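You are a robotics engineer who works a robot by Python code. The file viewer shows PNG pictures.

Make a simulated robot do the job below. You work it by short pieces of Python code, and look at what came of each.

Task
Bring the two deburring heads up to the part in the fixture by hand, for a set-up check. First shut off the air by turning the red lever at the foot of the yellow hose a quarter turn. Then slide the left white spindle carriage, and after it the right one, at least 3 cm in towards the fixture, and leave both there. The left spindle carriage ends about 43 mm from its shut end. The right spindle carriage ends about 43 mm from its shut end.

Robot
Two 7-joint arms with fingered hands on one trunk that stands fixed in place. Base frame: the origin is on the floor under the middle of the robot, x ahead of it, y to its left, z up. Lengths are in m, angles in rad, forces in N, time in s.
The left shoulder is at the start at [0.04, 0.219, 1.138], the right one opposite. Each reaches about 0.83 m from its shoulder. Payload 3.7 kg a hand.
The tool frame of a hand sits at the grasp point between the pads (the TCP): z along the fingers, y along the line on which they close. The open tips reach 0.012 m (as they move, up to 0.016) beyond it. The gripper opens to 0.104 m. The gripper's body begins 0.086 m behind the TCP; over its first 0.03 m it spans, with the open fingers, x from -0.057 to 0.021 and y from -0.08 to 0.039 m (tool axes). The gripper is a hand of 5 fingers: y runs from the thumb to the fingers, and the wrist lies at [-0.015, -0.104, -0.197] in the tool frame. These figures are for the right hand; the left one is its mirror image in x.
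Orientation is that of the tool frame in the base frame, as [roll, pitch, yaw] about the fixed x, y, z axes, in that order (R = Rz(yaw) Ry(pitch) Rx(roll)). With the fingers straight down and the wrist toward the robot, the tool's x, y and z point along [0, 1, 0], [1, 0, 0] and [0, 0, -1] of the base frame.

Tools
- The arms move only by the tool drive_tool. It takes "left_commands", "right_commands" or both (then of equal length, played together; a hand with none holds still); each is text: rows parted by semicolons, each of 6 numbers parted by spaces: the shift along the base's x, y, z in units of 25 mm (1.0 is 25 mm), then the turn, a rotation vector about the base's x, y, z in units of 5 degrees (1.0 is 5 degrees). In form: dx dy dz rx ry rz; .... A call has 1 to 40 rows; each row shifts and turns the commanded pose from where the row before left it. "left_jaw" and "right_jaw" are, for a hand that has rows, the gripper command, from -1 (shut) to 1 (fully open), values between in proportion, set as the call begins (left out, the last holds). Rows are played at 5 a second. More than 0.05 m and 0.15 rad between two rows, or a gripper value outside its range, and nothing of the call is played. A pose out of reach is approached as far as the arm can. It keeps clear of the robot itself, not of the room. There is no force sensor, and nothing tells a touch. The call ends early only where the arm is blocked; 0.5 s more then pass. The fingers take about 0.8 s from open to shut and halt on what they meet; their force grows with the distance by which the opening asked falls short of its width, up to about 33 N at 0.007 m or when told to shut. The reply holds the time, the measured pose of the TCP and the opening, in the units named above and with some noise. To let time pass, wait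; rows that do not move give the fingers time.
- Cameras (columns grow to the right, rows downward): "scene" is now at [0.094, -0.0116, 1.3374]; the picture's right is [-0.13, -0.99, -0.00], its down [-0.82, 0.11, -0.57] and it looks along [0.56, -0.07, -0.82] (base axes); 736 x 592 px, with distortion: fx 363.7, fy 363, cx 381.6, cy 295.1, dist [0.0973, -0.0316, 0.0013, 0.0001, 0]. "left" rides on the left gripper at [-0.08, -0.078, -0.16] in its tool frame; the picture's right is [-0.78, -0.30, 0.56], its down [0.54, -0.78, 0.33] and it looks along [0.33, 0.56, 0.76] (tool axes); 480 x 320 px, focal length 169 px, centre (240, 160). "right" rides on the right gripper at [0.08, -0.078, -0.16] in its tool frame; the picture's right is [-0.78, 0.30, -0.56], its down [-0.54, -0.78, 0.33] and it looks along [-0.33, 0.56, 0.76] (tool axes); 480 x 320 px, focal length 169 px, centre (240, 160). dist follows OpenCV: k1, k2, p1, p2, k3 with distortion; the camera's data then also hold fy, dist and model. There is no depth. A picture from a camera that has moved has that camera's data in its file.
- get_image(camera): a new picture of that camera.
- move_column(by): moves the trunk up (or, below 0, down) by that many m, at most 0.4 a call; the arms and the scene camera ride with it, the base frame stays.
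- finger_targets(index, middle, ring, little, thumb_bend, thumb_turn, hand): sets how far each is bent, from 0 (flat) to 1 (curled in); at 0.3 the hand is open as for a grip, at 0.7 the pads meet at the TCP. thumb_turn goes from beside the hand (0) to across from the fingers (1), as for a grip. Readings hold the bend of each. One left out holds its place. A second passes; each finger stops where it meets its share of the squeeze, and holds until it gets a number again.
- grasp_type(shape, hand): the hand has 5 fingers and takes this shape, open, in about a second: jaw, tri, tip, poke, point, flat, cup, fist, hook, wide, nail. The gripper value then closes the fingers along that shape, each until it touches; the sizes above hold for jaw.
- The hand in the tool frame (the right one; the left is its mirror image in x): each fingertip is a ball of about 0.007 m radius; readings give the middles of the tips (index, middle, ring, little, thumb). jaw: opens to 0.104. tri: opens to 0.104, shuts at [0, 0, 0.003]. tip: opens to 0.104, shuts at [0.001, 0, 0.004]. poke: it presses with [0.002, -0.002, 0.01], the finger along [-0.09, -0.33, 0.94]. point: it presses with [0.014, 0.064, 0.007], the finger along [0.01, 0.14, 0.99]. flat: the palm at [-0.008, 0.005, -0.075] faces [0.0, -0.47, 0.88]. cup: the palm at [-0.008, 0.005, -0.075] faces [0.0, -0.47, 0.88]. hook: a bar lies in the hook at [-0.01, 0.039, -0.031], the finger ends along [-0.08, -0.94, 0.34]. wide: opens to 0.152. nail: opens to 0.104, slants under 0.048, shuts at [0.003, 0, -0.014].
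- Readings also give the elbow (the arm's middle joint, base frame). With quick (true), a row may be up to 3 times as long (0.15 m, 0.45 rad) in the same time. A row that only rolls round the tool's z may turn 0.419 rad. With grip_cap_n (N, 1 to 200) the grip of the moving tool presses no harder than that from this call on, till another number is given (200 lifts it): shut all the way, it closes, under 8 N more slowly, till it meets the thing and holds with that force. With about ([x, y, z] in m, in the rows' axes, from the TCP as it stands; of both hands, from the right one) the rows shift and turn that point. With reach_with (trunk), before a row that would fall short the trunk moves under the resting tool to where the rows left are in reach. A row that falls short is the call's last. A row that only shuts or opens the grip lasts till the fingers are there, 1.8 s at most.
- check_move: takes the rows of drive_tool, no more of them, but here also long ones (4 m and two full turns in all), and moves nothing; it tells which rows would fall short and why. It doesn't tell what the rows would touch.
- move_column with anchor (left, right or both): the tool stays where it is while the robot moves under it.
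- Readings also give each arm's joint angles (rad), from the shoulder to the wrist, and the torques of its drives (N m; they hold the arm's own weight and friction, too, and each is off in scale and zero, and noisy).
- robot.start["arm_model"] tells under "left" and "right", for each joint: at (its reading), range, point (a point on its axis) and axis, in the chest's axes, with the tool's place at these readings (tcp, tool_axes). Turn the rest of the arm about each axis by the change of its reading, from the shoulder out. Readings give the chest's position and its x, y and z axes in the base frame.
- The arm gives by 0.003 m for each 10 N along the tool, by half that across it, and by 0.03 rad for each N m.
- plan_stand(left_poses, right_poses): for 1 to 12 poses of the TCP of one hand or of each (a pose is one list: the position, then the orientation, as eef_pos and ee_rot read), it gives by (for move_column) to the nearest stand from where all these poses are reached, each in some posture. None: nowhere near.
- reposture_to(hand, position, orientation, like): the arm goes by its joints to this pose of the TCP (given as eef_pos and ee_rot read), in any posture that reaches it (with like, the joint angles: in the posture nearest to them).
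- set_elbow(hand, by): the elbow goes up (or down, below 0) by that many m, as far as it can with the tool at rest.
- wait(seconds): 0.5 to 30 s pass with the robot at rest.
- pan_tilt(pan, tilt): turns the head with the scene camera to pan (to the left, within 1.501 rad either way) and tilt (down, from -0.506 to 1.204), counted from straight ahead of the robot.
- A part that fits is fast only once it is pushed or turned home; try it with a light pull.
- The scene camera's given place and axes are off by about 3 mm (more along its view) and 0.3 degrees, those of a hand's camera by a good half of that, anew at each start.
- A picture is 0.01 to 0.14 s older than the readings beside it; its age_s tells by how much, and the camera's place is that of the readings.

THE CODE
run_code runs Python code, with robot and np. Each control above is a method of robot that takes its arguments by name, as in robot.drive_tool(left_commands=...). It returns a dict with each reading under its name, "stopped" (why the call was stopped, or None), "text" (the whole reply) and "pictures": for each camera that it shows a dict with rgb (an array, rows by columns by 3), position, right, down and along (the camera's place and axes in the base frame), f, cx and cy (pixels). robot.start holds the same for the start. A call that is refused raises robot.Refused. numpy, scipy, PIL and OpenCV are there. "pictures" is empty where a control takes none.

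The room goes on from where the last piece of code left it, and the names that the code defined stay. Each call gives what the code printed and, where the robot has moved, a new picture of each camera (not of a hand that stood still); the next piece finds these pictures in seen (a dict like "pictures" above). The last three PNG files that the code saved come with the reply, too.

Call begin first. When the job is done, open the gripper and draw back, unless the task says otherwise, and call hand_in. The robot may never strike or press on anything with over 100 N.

Request:
begin()

```text
The code runs in /workdir/runs/start0.
time_s: 0.0
left_eef_pos: [0.5879, 0.0458, 1.1667]
left_ee_rot: [-3.139, -0.002, 1.57]
left_width: 0.1036
left_shape: jaw
left_bend: [0.3, 0.3, 0.3, 0.3, 0.3, 0.97]
left_fingertips: [[-0.0068, 0.058, 0.0035], [0.0111, 0.0582, 0.0035], [0.0276, 0.0604, 0.0002], [0.0437, 0.0572, -0.0195], [0.0, -0.0585, 0.0015]]
left_joint angles: [1.698, 0.176, -0.946, 1.237, 0.895, -1.827, 0.805]
left_joint torques: [13.84, 1.03, 6.3, 1.35, -0.27, 0.66, 0.27]
left_elbow: [0.3511, 0.2593, 1.1914]
right_eef_pos: [0.3921, -0.3543, 1.1479]
right_ee_rot: [-3.139, 0.0, 1.571]
right_width: 0.1037
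right_shape: jaw
right_bend: [0.3, 0.3, 0.3, 0.3, 0.3, 0.97]
right_fingertips: [[0.0068, 0.0585, 0.0027], [-0.0115, 0.0594, 0.004], [-0.028, 0.0592, 0.0003], [-0.043, 0.057, -0.0187], [-0.0004, -0.0585, 0.0013]]
right_joint angles: [1.272, 1.169, -0.356, 2.033, 1.401, -1.983, 0.62]
right_joint torques: [8.9, 3.32, 4.42, -0.05, -0.43, 0.65, 0.02]
right_elbow: [0.1672, -0.508, 1.1168]
trunk travel left (down, up): [-0.375, 0.096]
chest position: [0.0026, -0.0017, 1.1377]
chest axes: [[1.0, -0.0002, -0.0021], [0.0002, 1.0, 0.0016], [0.0021, -0.0016, 1.0]]
head pan, tilt: [-0.133, 0.965]
at 0 s; pictures: scene, right, left
```

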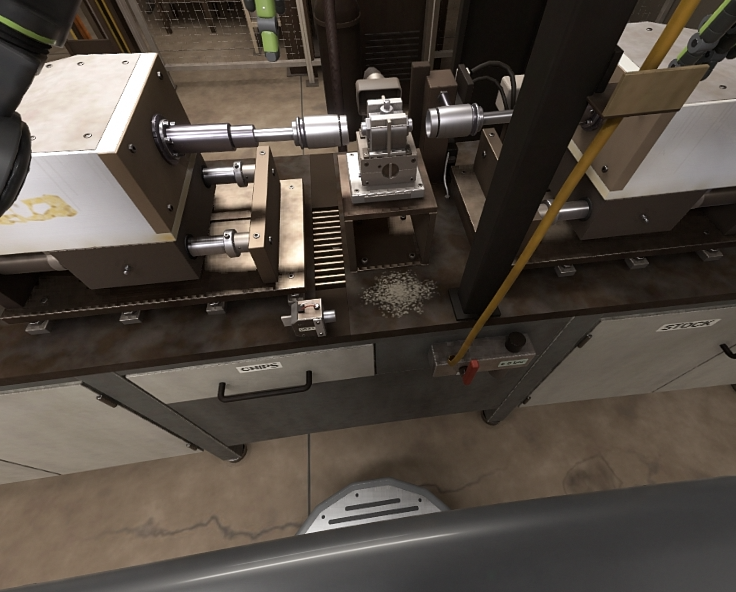

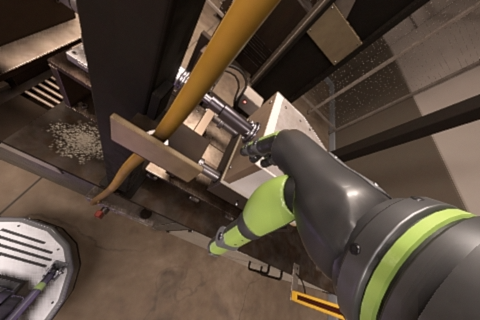

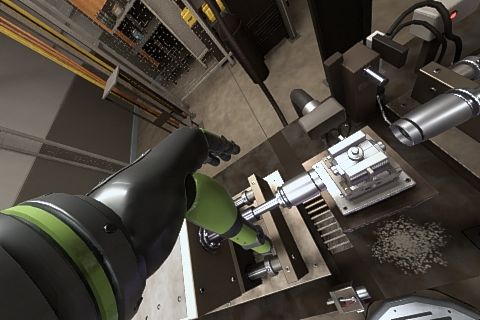

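```python
import numpy as np, cv2, json
from PIL import Image
s=robot.start
print(s.keys())
for k,v in s['pictures'].items():
    print(k,{a:(b if a!='rgb' else b.shape) for a,b in v.items()})
print(s['arm_model'])
im=s['pictures']['scene']['rgb']
Image.fromarray(im).resize((1472,1184),Image.LANCZOS).save('a.png')
Image.fromarray(im[290:420,400:580]).resize((1080,780),Image.LANCZOS).save('b.png')
```

```text
dict_keys(['stopped', 'text', 'time_s', 'left_eef_pos', 'left_ee_rot', 'left_width', 'left_shape', 'left_bend', 'left_fingertips', 'left_joint angles', 'left_joint torques', 'left_elbow', 'right_eef_pos', 'right_ee_rot', 'right_width', 'right_shape', 'right_bend', 'right_fingertips', 'right_joint angles', 'right_joint torques', 'right_elbow', 'trunk travel left (down, up)', 'chest position', 'chest axes', 'head pan, tilt', 'pictures', 'arm_model'])
scene {'position': array([ 0.094 , -0.0116,  1.3374]), 'right': array([-0.1319, -0.9913, -0.0013]), 'down': array([-0.8162,  0.1094, -0.5674]), 'along': array([ 0.5626, -0.0738, -0.8234]), 'f': 363.7, 'cx': 381.6, 'cy': 295.1, 'fy': 363.0, 'dist': array([ 0.0973, -0.0316,  0.0013,  0.0001,  0.    ]), 'model': 'radial', 'age_s': 0.103, 'rgb': (592, 736, 3)}
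right {'position': array([ 0.3141, -0.2748,  1.31  ]), 'right': array([ 0.2962, -0.7762,  0.5565]), 'down': array([-0.7768, -0.5348, -0.3325]), 'along': array([ 0.5557, -0.3338, -0.7614]), 'f': 169.3, 'cx': 240.0, 'cy': 160.0, 'age_s': 0.101, 'rgb': (320, 480, 3)}
left {'position': array([ 0.5096, -0.0339,  1.3266]), 'right': array([-0.2963, -0.7757, -0.5574]), 'down': array([-0.7777,  0.5346, -0.3307]), 'along': array([ 0.5545,  0.3354, -0.7616]), 'f': 169.3, 'cx': 240.0, 'cy': 160.0, 'age_s': 0.096, 'rgb': (320, 480, 3)}
{'left': {'at': [1.69751, 0.17575, -0.9451, 1.23744, 0.89483, -1.82701, 0.8046], 'range': [[-1.15192, 2.96706], [-0.40143, 2.56563], [-2.56563, 2.56563], [0.03491, 2.51327], [-2.86234, 2.86234], [-2.00713, 2.00713], [-3.00197, 3.00197]], 'point': [[0.0376, 0.1525, 0.0004], [0.0376, 0.221, 0.0003], [0.1305, 0.2376, 0.0123], [0.3486, 0.2605, 0.0523], [0.4024, 0.2039, 0.1078], [0.4783, 0.0653, 0.229], [0.5115, 0.0652, 0.1852]], 'axis': [[0.0, -1.0, 0.0016], [-0.1285, 0.0016, 0.9917], [-0.9764, -0.175, -0.1262], [0.2056, -0.5779, -0.7898], [-0.3812, 0.696, -0.6085], [-0.5744, -0.6941, -0.434], [-0.6042, 0.0018, 0.7969]], 'slides': [False, False, False, False, False, False, False], 'tcp': [0.5833, 0.0499, 0.0321], 'tool_axes': [[0.0003, 1.0, -0.002], [1.0, -0.0003, 0.0029], [0.0029, -0.002, -1.0]]}, 'right': {'at': [1.27235, 1.16902, -0.35605, 2.03366, 1.40132, -1.98269, 0.61924], 'range': [[-1.15192, 2.96706], [-0.40143, 2.56563], [-2.56563, 2.56563], [0.03491, 2.51327], [-2.86234, 2.86234], [-2.00713, 2.00713], [-3.00197, 3.00197]], 'point': [[0.0376, -0.1488, 0.0009], [0.0376, -0.2173, 0.001], [0.0732, -0.3049, -0.0097], [0.1678, -0.5065, -0.0187], [0.2128, -0.4717, 0.0585], [0.2829, -0.3654, 0.2115], [0.3161, -0.3655, 0.1676]], 'axis': [[0.0, -1.0, 0.0016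], [-0.2919, -0.0015, -0.9564], [0.374, -0.9206, -0.1127], [-0.7233, -0.3656, 0.5859], [0.3525, 0.5341, 0.7684], [0.4634, -0.813, 0.3525], [0.6039, -0.0014, -0.797]], 'slides': [False, False, False, False, False, False, False], 'tcp': [0.3879, -0.3508, 0.0145], 'tool_axes': [[-0.0009, 1.0, -0.0024], [1.0, 0.0009, 0.0026], [0.0026, -0.0024, -1.0]]}}
at 0 s; pictures: a.png, b.png
```

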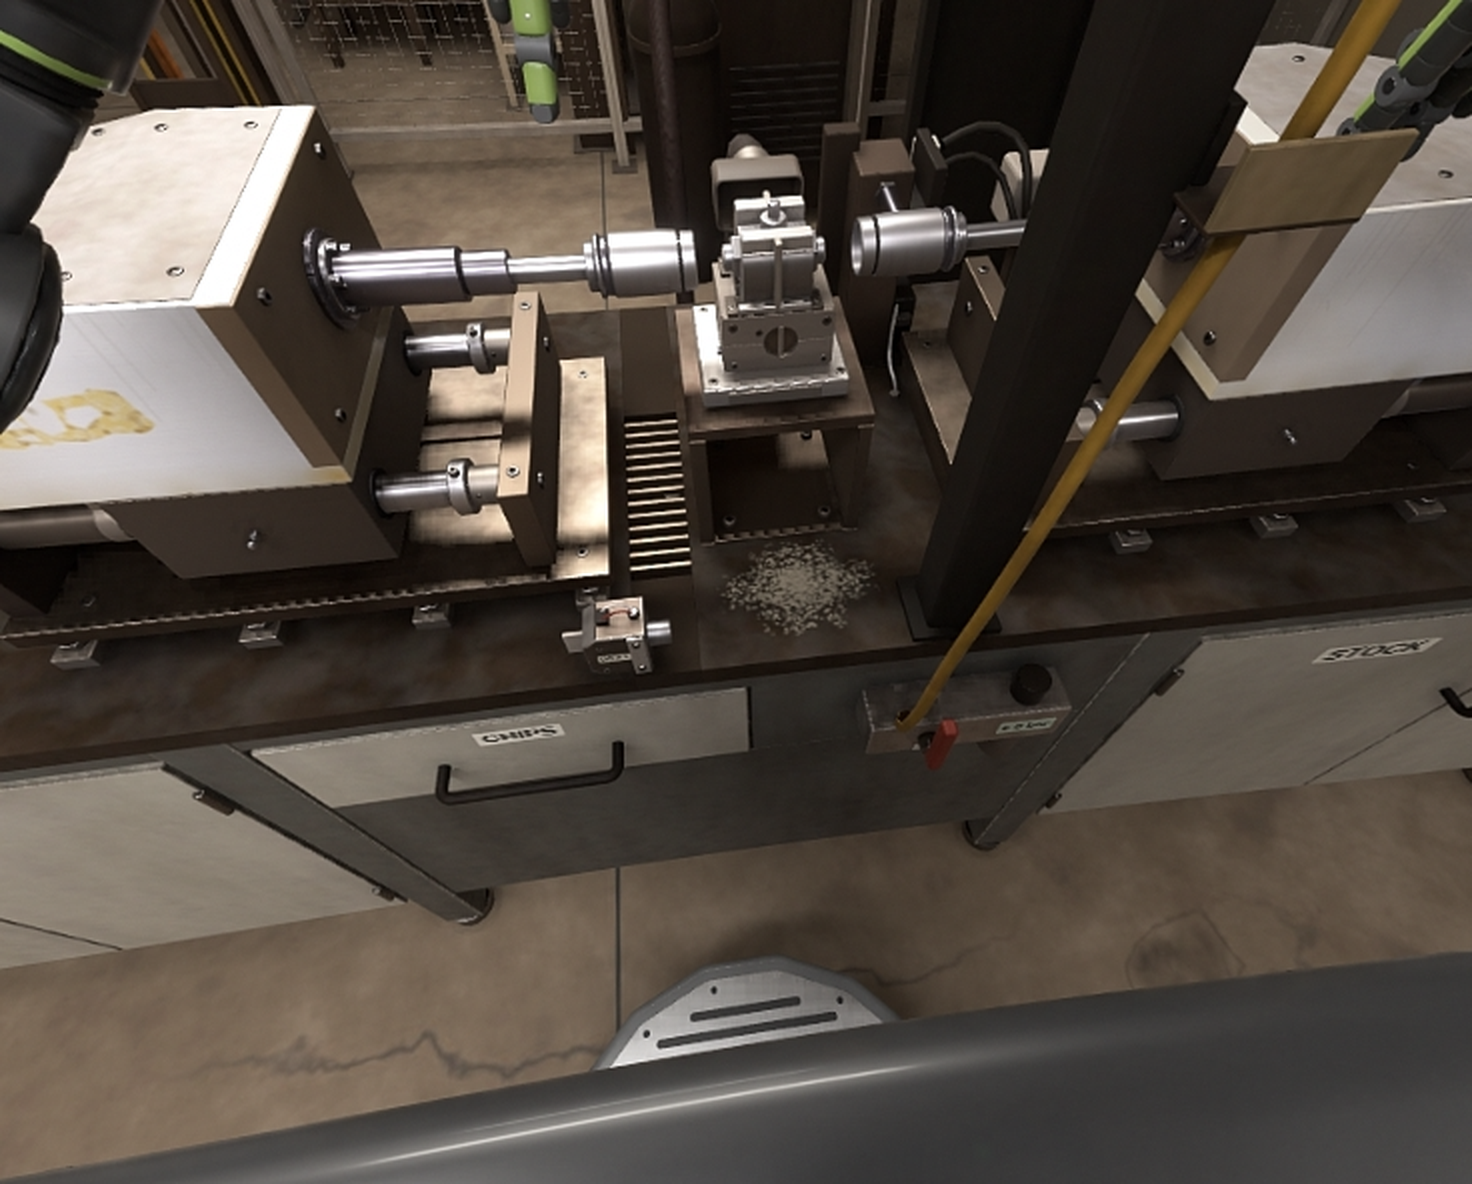

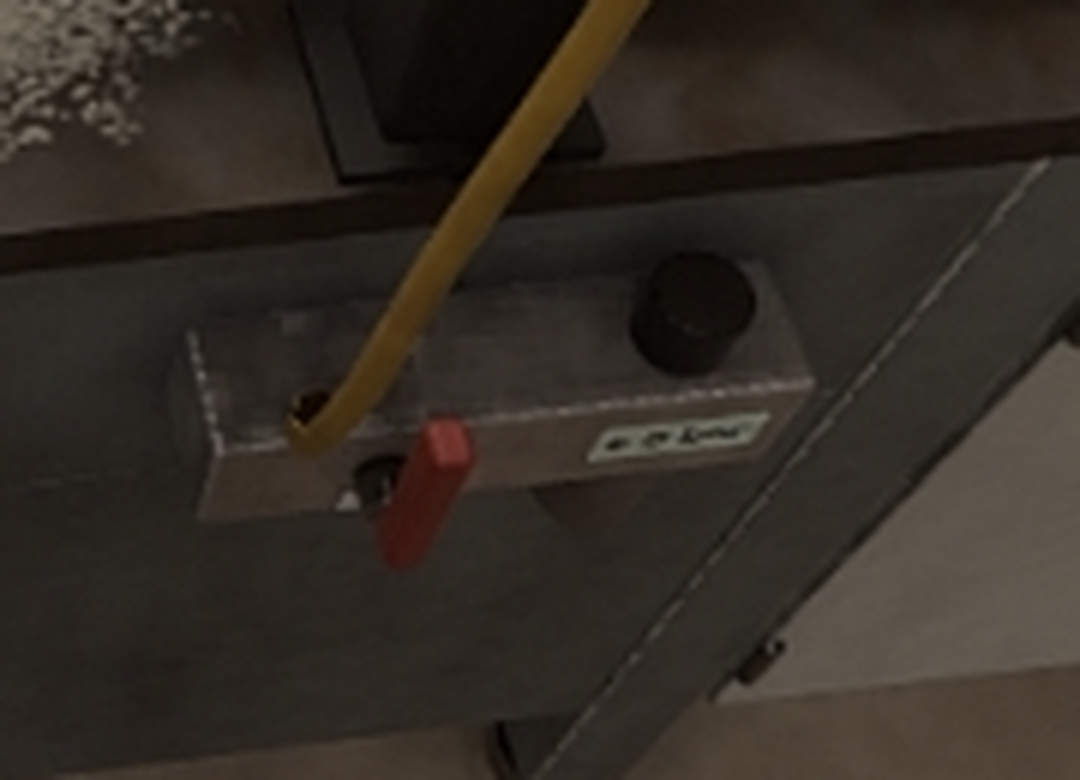

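```python
from scipy.spatial.transform import Rotation as Rot
def ray(p,u,v):
    if 'dist' in p and p['dist'] is not None:
        K=np.array([[p['f'],0,p['cx']],[0,p.get('fy',p['f']),p['cy']],[0,0,1]])
        xy=cv2.undistortPoints(np.array([[[u,v]]],float),K,np.array(p['dist'],float))[0,0]
    else:
        xy=np.array([(u-p['cx'])/p['f'],(v-p['cy'])/p['f']])
    d=xy[0]*np.array(p['right'])+xy[1]*np.array(p['down'])+np.array(p['along'])
    return np.array(p['position']),d/np.linalg.norm(d)
def proj(p,X):
    X=np.atleast_2d(np.array(X,float))-np.array(p['position'])
    c=np.stack([X@np.array(p['right']),X@np.array(p['down']),X@np.array(p['along'])],1)
    K=np.array([[p['f'],0,p['cx']],[0,p.get('fy',p['f']),p['cy']],[0,0,1]])
    d=np.array(p['dist'],float) if 'dist' in p else np.zeros(5)
    return cv2.projectPoints(c,np.zeros(3),np.zeros(3),K,d)[0][:,0,:]
def tri(*obs):
    A=np.zeros((3,3));b=np.zeros(3);rs=[]
    for p,u,v in obs:
        o,d=ray(p,u,v);M=np.eye(3)-np.outer(d,d);A+=M;b+=M@o;rs.append((o,d))
    X=np.linalg.solve(A,b)
    return X.round(4),[round(float(np.linalg.norm(np.cross(X-o,d))),4) for o,d in rs]
def onplane(p,u,v,ax,val):
    o,d=ray(p,u,v);return (o+d*(val-o[ax])/d[ax]).round(4)
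def crop(p,u0,v0,u1,v1,name,sc=None,gamma=1.0,grid=True):
    im=p['rgb'][v0:v1,u0:u1]
    if sc is None: sc=max(1,min(1400//(u1-u0),1100//(v1-v0)))
    im=(255*(im/255.)**gamma).astype(np.uint8)
    im=cv2.resize(im,None,fx=sc,fy=sc,interpolation=cv2.INTER_CUBIC)
    if grid:
        st=10 if (u1-u0)<=160 else (20 if (u1-u0)<=360 else 50)
        for u in range((u0//st+1)*st,u1,st):
            x=int((u-u0+.5)*sc);cv2.line(im,(x,0),(x,8),(0,255,255),1);cv2.putText(im,str(u),(x-12,20),0,.4,(0,255,255),1)
            for v in range((v0//st+1)*st,v1,st):
                cv2.circle(im,(x,int((v-v0+.5)*sc)),1,(0,255,255),-1)
        for v in range((v0//st+1)*st,v1,st):
            y=int((v-v0+.5)*sc);cv2.line(im,(0,y),(8,y),(0,255,255),1);cv2.putText(im,str(v),(10,y+4),0,.4,(0,255,255),1)
    Image.fromarray(im).save(name)
def pic(c):
    r=robot.get_image(camera=c);return r['pictures'][c]
P={}
P['s0']=s['pictures']['scene'];P['r0']=s['pictures']['right'];P['l0']=s['pictures']['left']
r=robot.pan_tilt(pan=-0.6,tilt=0.65);P['s1']=pic('scene')
r=robot.pan_tilt(pan=0.5,tilt=0.65);P['s2']=pic('scene')
r=robot.pan_tilt(pan=-0.1,tilt=0.3);P['s3']=pic('scene')
for k in ['s1','s2','s3']:
    crop(P[k],0,0,736,592,k+'.png',sc=2,gamma=0.7)
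    print(P[k]['position'])
```

```text
[ 0.0944 -0.0513  1.3625]
[0.0991 0.0393 1.3627]
[ 0.1159 -0.0115  1.3945]
at 4 s; pictures: scene, s1.png, s2.png, s3.png
```

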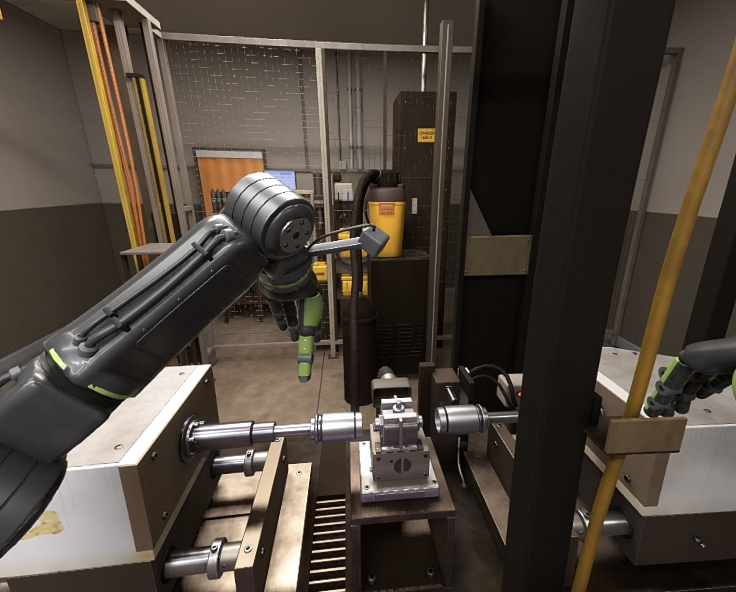

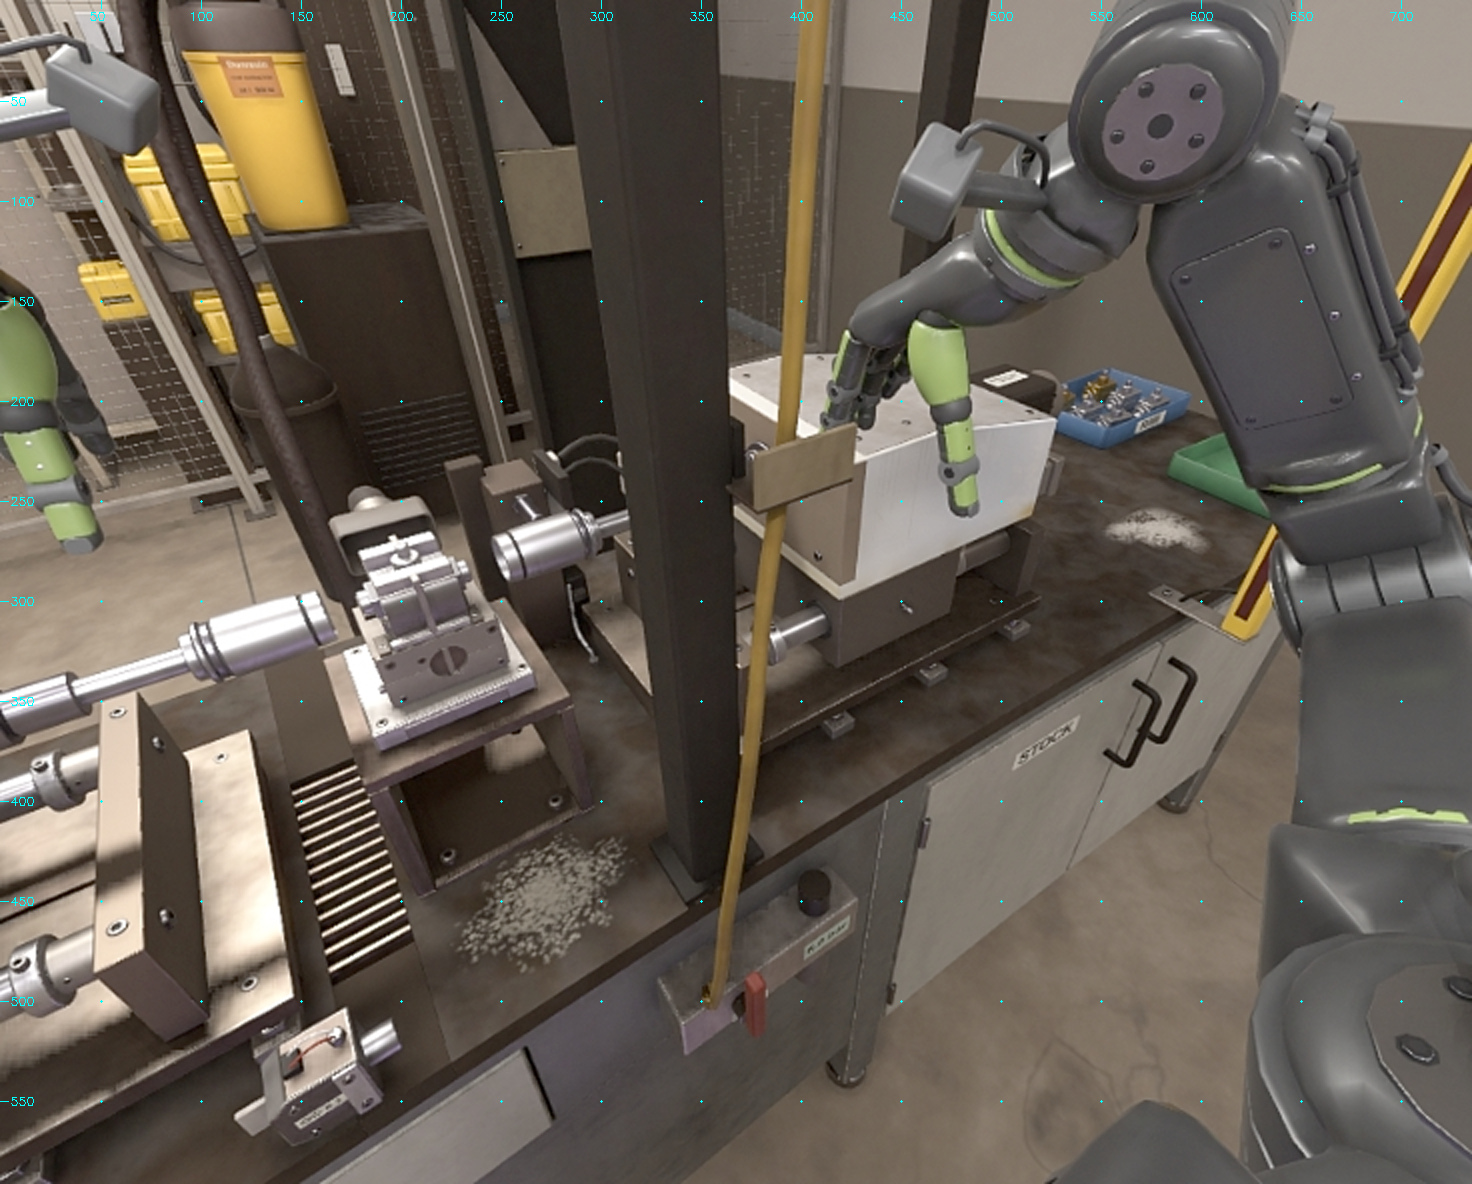

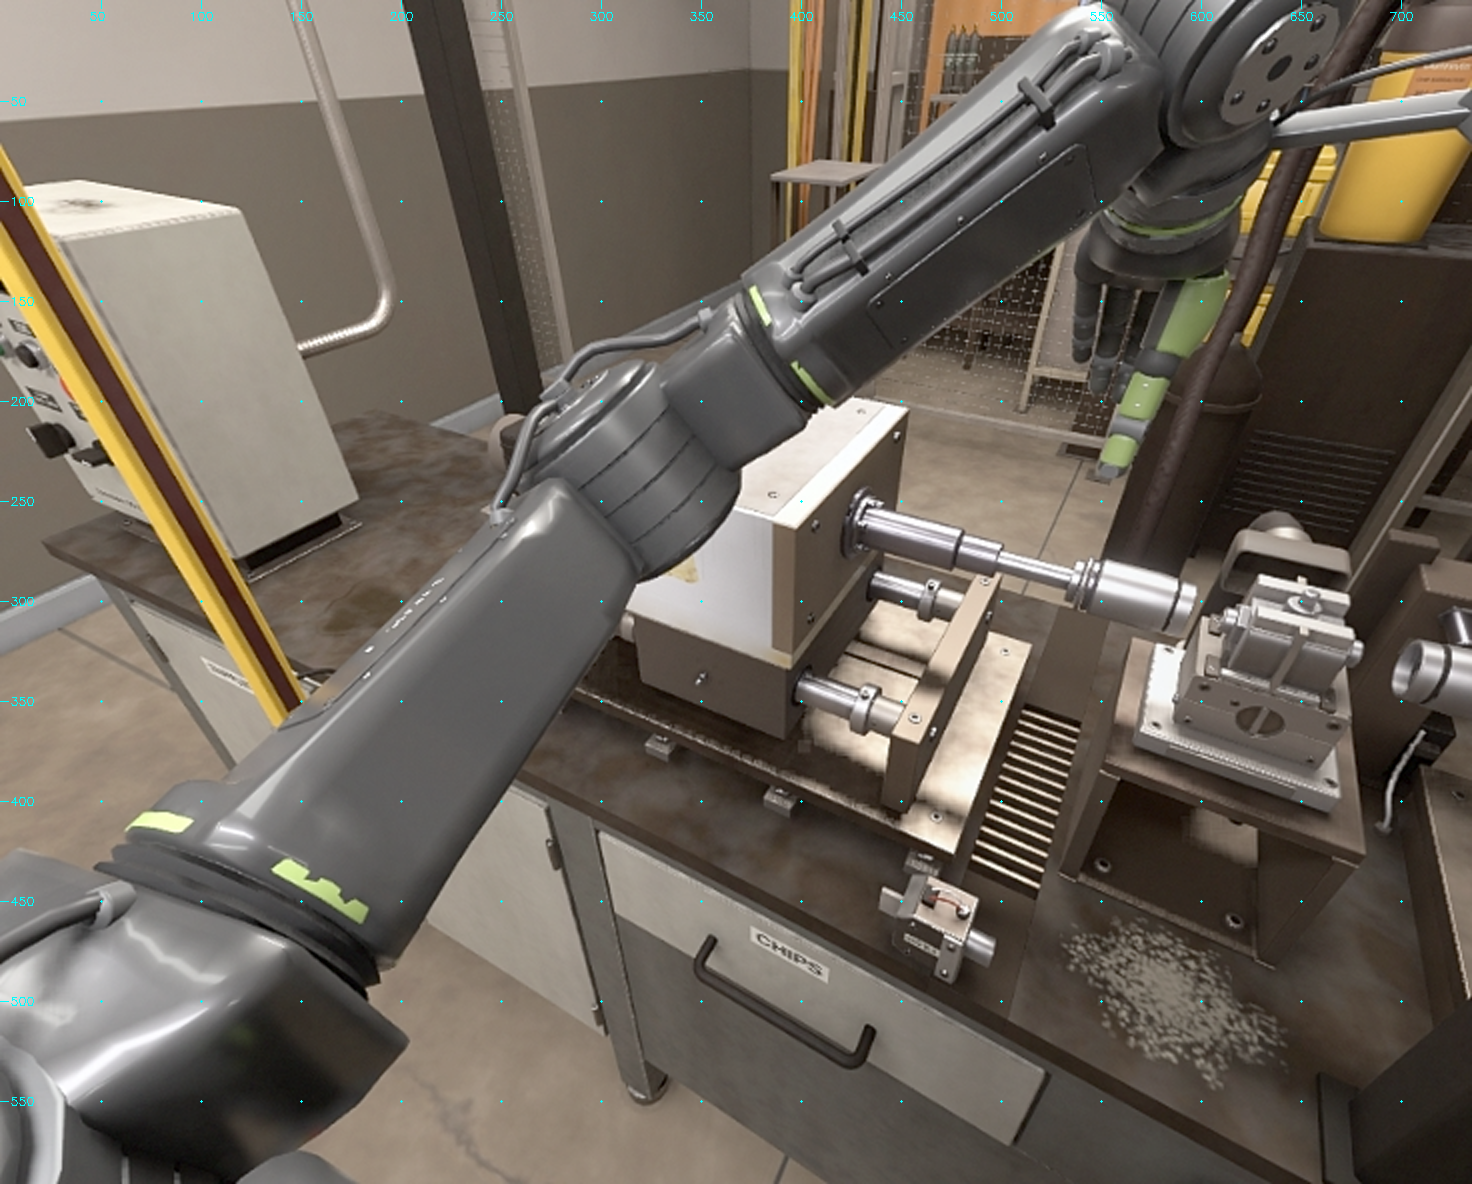

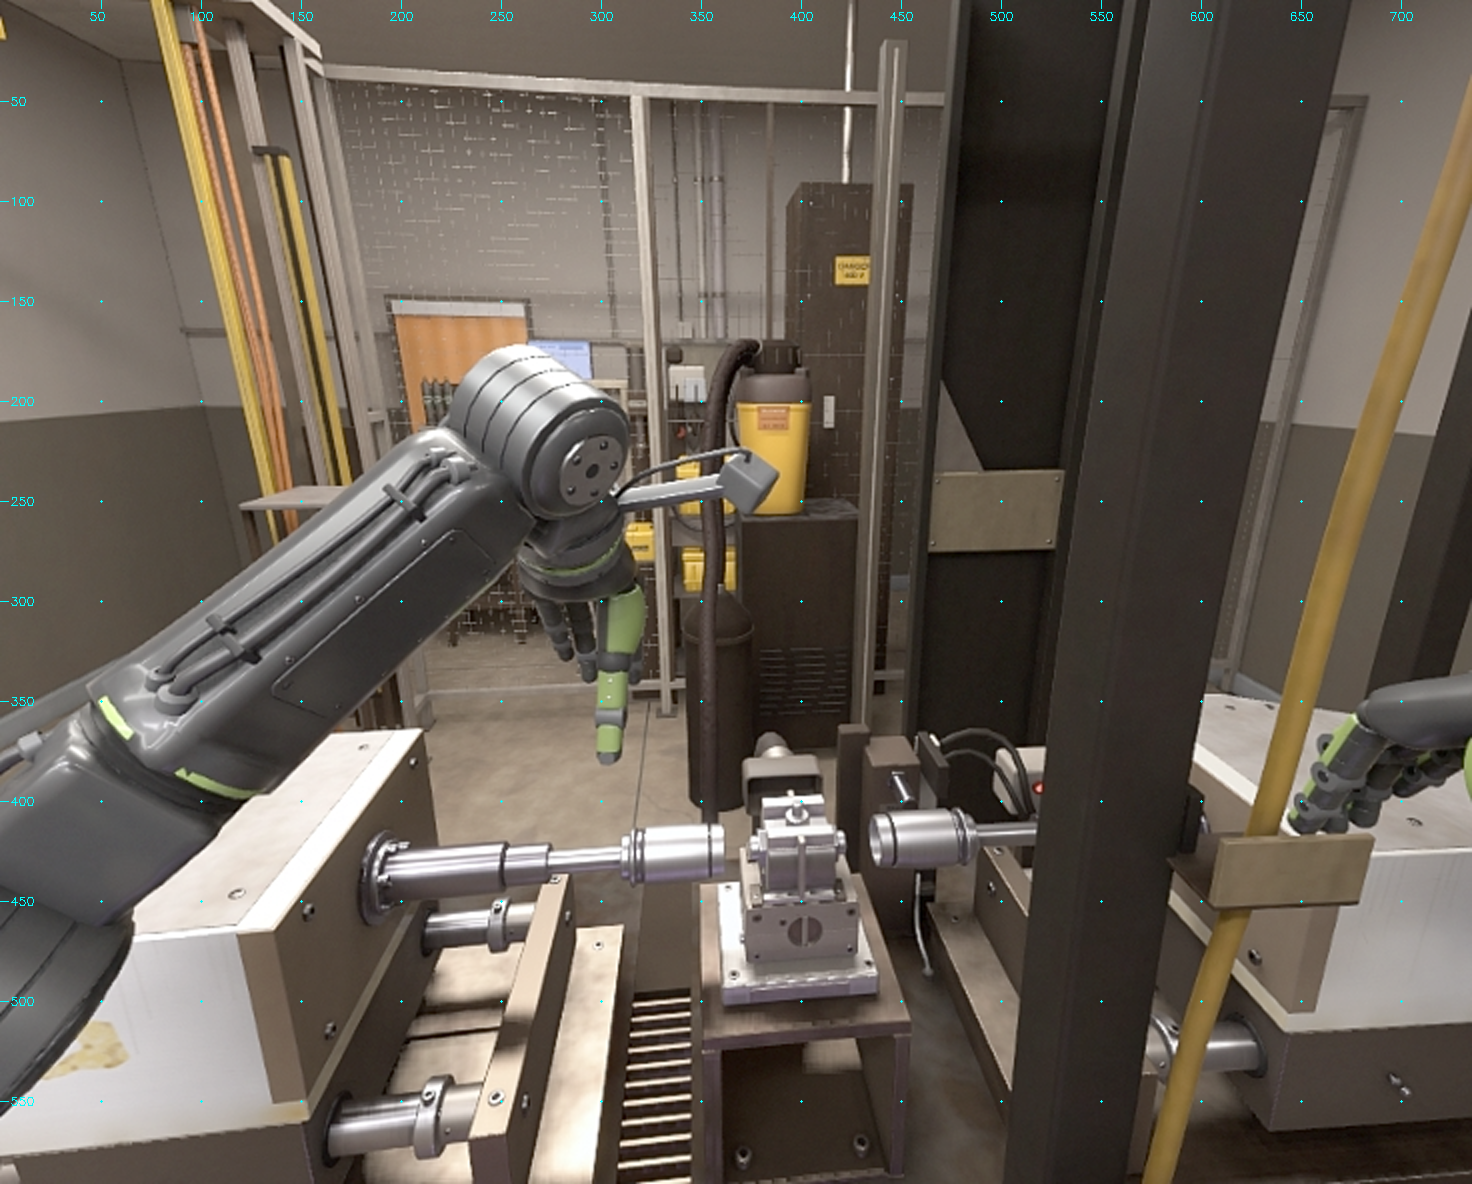

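```python
crop(P['r0'],0,0,480,320,'a.png',sc=3,gamma=0.7)
crop(P['l0'],0,0,480,320,'b.png',sc=3,gamma=0.7)
crop(P['s0'],0,0,368,350,'c.png',sc=3,gamma=0.7)
```

```text
at 4 s; pictures: a.png, b.png, c.png
```

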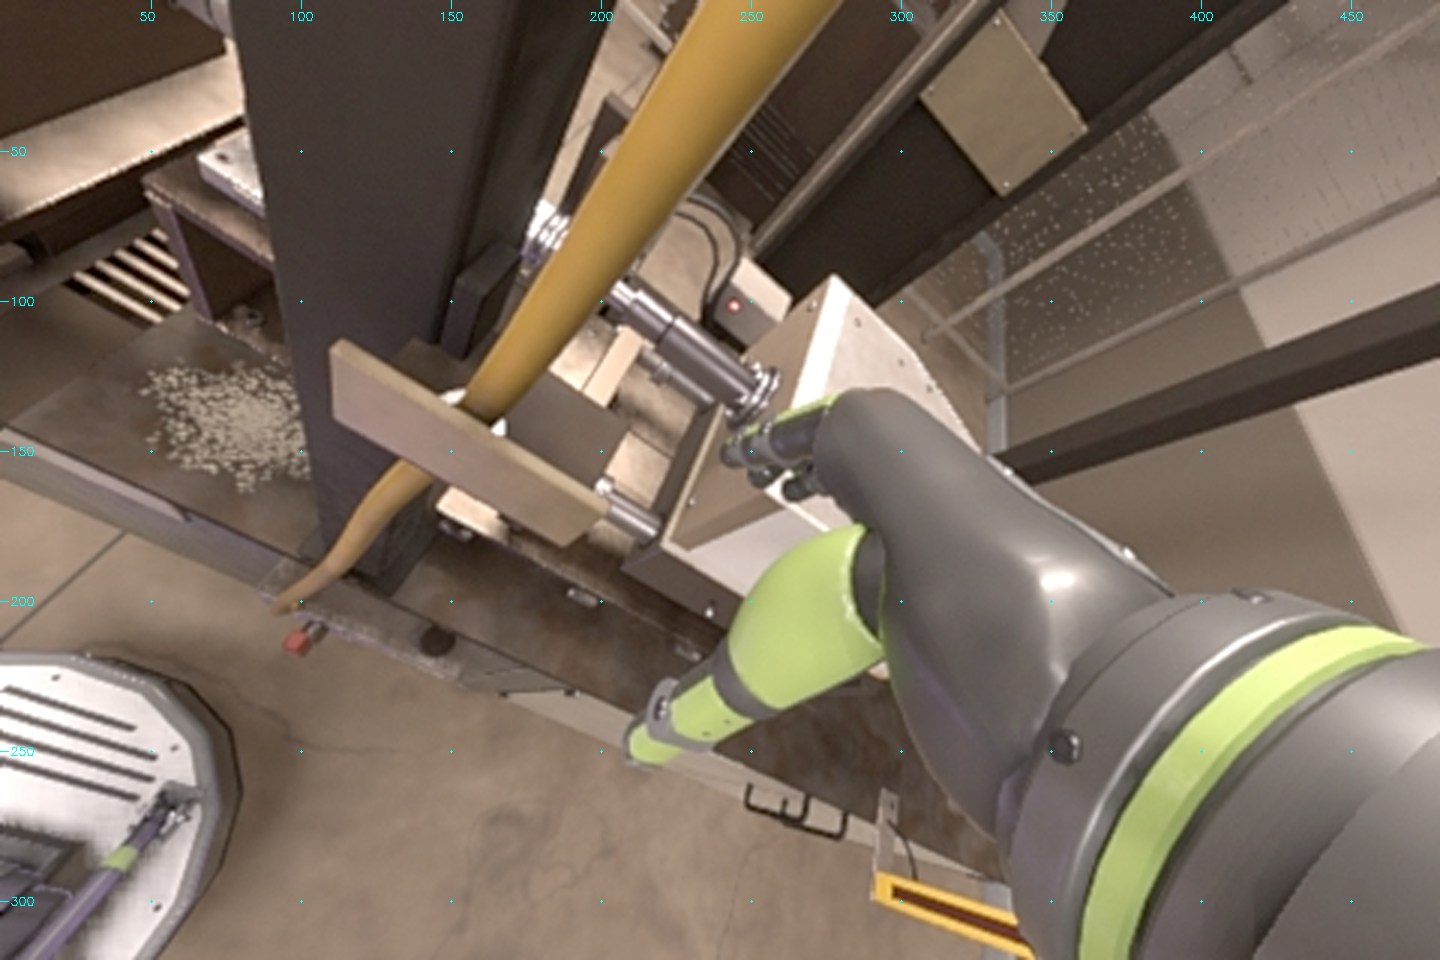

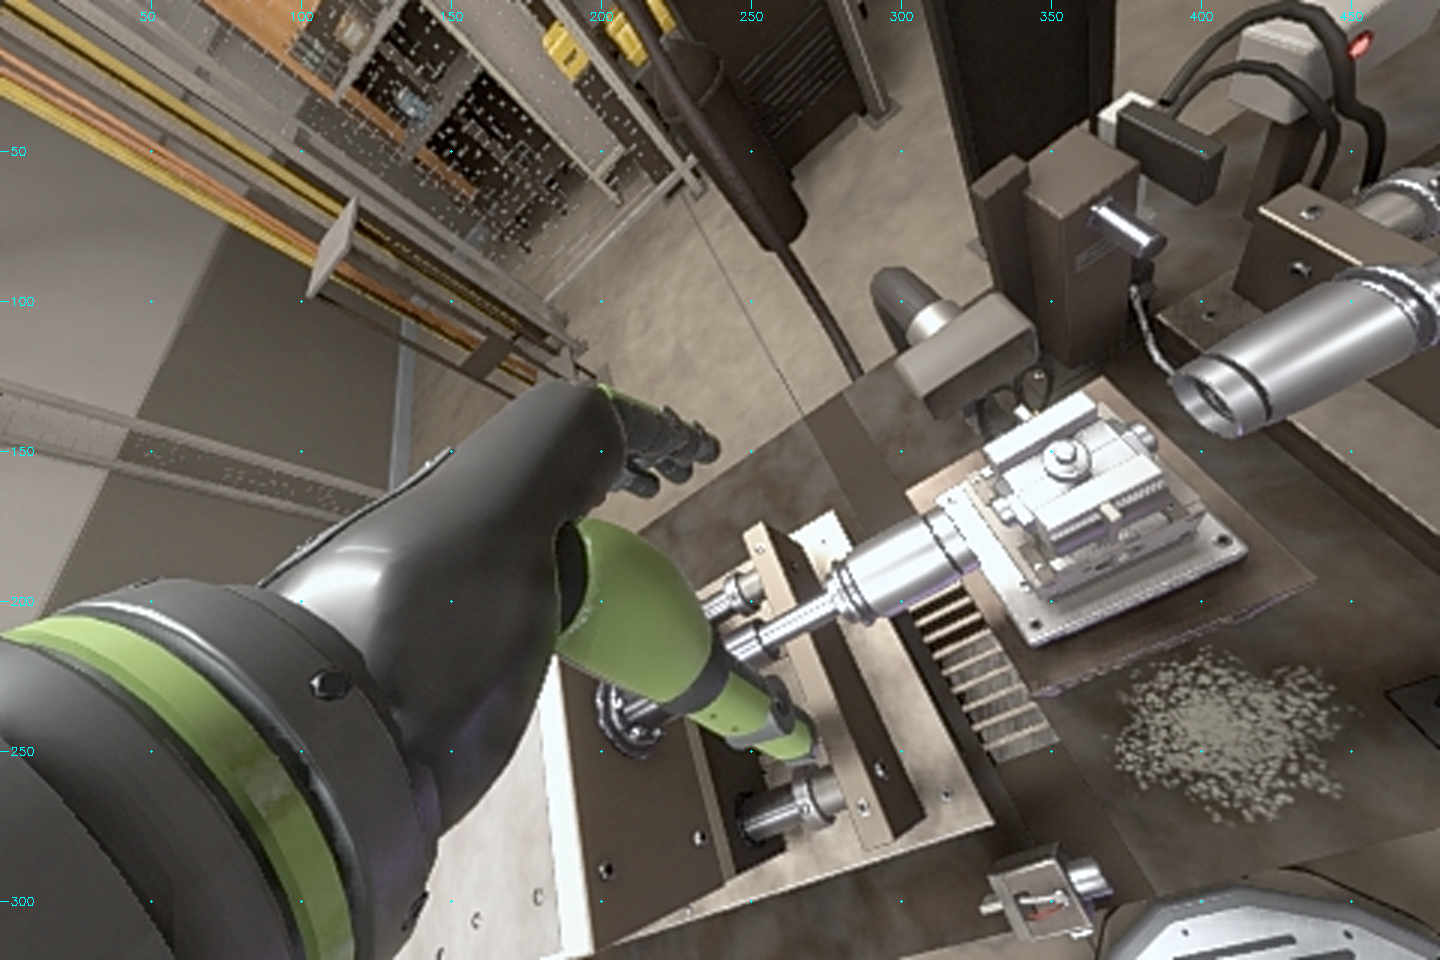

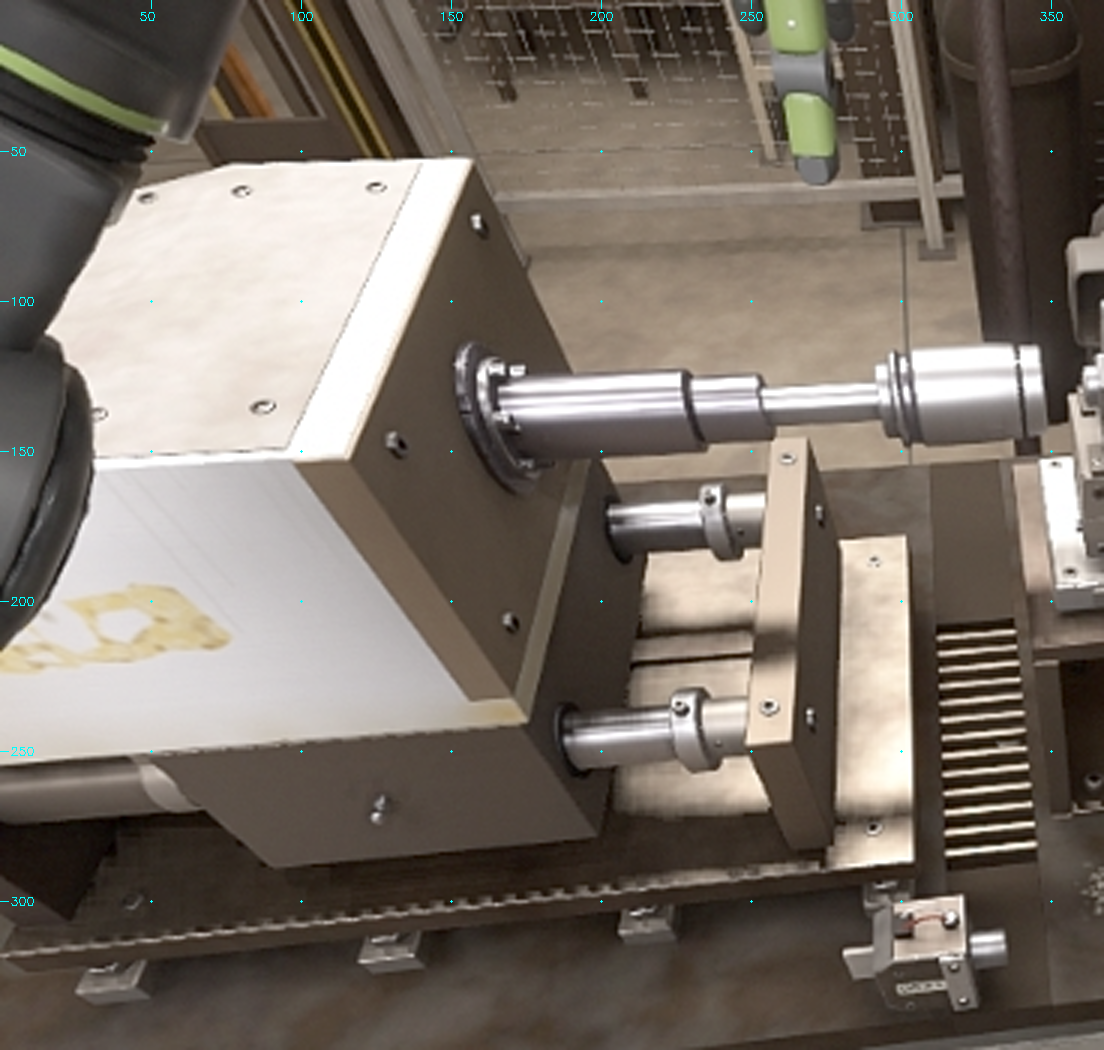

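```python
def T(n,*o):
    X,e=tri(*[(P[k],u,v) for k,u,v in o]);print(n,X,e);return X
T('Lscrew near top',('s0',132,147.3),('s2',407.5,262.5),('s3',154,455.5),('l0',201.3,289.7))
T('Lscrew near bot',('s0',169.7,207),('s2',405,309),('s3',165,514.5),('l0',232.7,279))
T('L top near inner corner',('s0',117,153),('s2',398,264),('s3',137,465),('l0',197.5,317))
T('endplate near screw',('s0',256,235),('s2',457,359),('s3',248,549),('l0',287.3,268.3))
T('endplate far screw',('s0',262,152),('s2',492.5,290.5),('l0',253,182.5))
T('base screw near',('s0',290.5,275.7),('s2',468,408),('l0',315,264.7))
T('fix screw',('s0',356.5,190),('s1',190.5,361.5),('l0',345,207.5))
T('lever top',('s0',474.7,363.5),('s1',377,490),('r0',98,214.5))
T('knob',('s0',515.7,340),('s1',406.5,443),('r0',144.5,213.5))
T('R screw',('s0',604.5,168.5),('s1',408.5,277.5),('r0',230,166.7),('s3',627,478))
T('R grease',('s0',644.5,218),('s1',453,303),('r0',236,203),('s3',699,542))
T('R far top corner',('s1',358,184),('r0',277.5,91),('s3',601,347))
T('bracket top left',('s0',626,72),('s1',377,226),('r0',110,115),('s3',609.5,420))
T('bracket top right',('s0',708,65),('s1',427,212),('r0',200,172),('s3',685,418))
T('bracket bot left',('s0',603,117),('s1',377.5,256),('r0',110,139),('s3',605,454))
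T('post foot',('s0',457,321),('s1',344,452),('r0',128,198))
T('hose foot',('s0',452,362),('s1',355,502),('r0',92,203))
```

```text
Lscrew near top [0.517  0.2231 1.0766] [0.0021, 0.0007, 0.0011, 0.002]
Lscrew near bot [0.5168 0.2235 0.9882] [0.0018, 0.0008, 0.0018, 0.0018]
L top near inner corner [0.4863 0.2238 1.0906] [0.0025, 0.0006, 0.0012, 0.0021]
endplate near screw [0.5008 0.1241 0.9374] [0.0008, 0.0009, 0.0012, 0.0007]
endplate far screw [0.7065 0.1246 0.936 ] [0.0011, 0.0, 0.0012]
base screw near [0.487  0.0917 0.8512] [0.0012, 0.0009, 0.0007]
fix screw [ 0.5564 -0.0328  0.9586] [0.0003, 0.0002, 0.0002]
lever top [ 0.3399 -0.2111  0.7315] [0.0009, 0.0012, 0.0013]
knob [ 0.3866 -0.3082  0.7108] [0.0014, 0.0016, 0.0004]
R screw [ 0.5177 -0.3997  0.9856] [0.0011, 0.001, 0.0007, 0.0014]
R grease [ 0.4772 -0.4829  0.9137] [0.0016, 0.0013, 0.0009, 0.0013]
R far top corner [ 0.5632 -0.3477  1.1682] [0.0197, 0.0085, 0.0139]
bracket top left [ 0.3698 -0.2331  1.1964] [0.0011, 0.0013, 0.0005, 0.0021]
bracket top right [ 0.3694 -0.298   1.1952] [0.0009, 0.0008, 0.0013, 0.0021]
bracket bot left [ 0.3687 -0.233   1.1629] [0.0011, 0.001, 0.0003, 0.0018]
post foot [ 0.4288 -0.2184  0.7092] [0.0156, 0.0189, 0.0344]
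hose foot [ 0.3598 -0.1789  0.6999] [0.001, 0.0011, 0.0003]
at 4 s; pictures: none, as the robot has not moved
```

```python
print('bottom',onplane(P['s0'],466.5,384.7,0,0.334),'top front',onplane(P['s0'],475,367.5,0,0.334))
T('box front right top',('s0',535,353),('s1',428,451),('r0',152,228))
T('box front left top',('s0',436,364.5),('s1',340,509),('r0',87,198))
T('post plate front left',('s0',456.5,320),('s1',343,452))
print(onplane(P['s0'],456.5,320,2,0.83),onplane(P['s1'],343,452,2,0.83),onplane(P['r0'],101,184,2,0.83))
for x in (0.35,0.36,0.37): print('hub',onplane(P['s0'],462.5,370,0,x))
crop(P['s1'],310,410,450,540,'a.png',gamma=0.6)
crop(P['r0'],70,170,170,240,'b.png',gamma=0.6)
AM=s['arm_model']
def fk(hand,q,chest=None):
    m=AM[hand];R=np.eye(3);t=np.zeros(3);pts=[];axs=[]
    for i in range(7):
        p=R@np.array(m['point'][i])+t;a=R@np.array(m['axis'][i]);a/=np.linalg.norm(a)
        pts.append(p);axs.append(a)
        Ri=Rot.from_rotvec(a*(q[i]-m['at'][i])).as_matrix()
        R=Ri@R;t=Ri@(t-p)+p
    tcp=R@np.array(m['tcp'])+t;Rt=R@np.array(m['tool_axes']).T
    c=np.array(chest if chest is not None else S['chest position'])
    return tcp+c,Rt,np.array(pts)+c,np.array(axs)
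S=s
for h in ('left','right'):
    a=fk(h,s[h+'_joint angles']);print(a[0],a[1].round(3),a[2].round(3))
```

```text
bottom [ 0.334  -0.2104  0.6441] top front [ 0.334  -0.21    0.7273]
box front right top [ 0.3649 -0.3489  0.6801] [0.0031, 0.0021, 0.0043]
box front left top [ 0.3702 -0.1556  0.6764] [0.0019, 0.0032, 0.003]
post plate front left [ 0.4016 -0.1844  0.7844] [0.0001, 0.0001]
[ 0.3764 -0.1702  0.83  ] [ 0.3773 -0.174   0.83  ] [ 0.3909 -0.1884  0.83  ]
hub [ 0.35   -0.2     0.6815]
hub [ 0.36   -0.2074  0.6559]
hub [ 0.37   -0.2148  0.6302]
[0.58600064 0.04841136 1.1697889 ] [[-0.001  1.     0.003]
 [ 1.     0.001 -0.002]
 [-0.002  0.003 -1.   ]] [[0.04  0.151 1.138]
 [0.04  0.219 1.138]
 [0.133 0.236 1.15 ]
 [0.351 0.259 1.19 ]
 [0.405 0.202 1.246]
 [0.481 0.064 1.367]
 [0.514 0.064 1.323]]
[ 0.39057225 -0.35265779  1.15210592] [[ 0.     1.     0.002]
 [ 1.    -0.    -0.002]
 [-0.002  0.002 -1.   ]] [[ 0.04  -0.15   1.139]
 [ 0.04  -0.219  1.139]
 [ 0.076 -0.307  1.128]
 [ 0.17  -0.508  1.119]
 [ 0.215 -0.473  1.196]
 [ 0.286 -0.367  1.349]
 [ 0.319 -0.367  1.305]]
at 4 s; pictures: a.png, b.png
```

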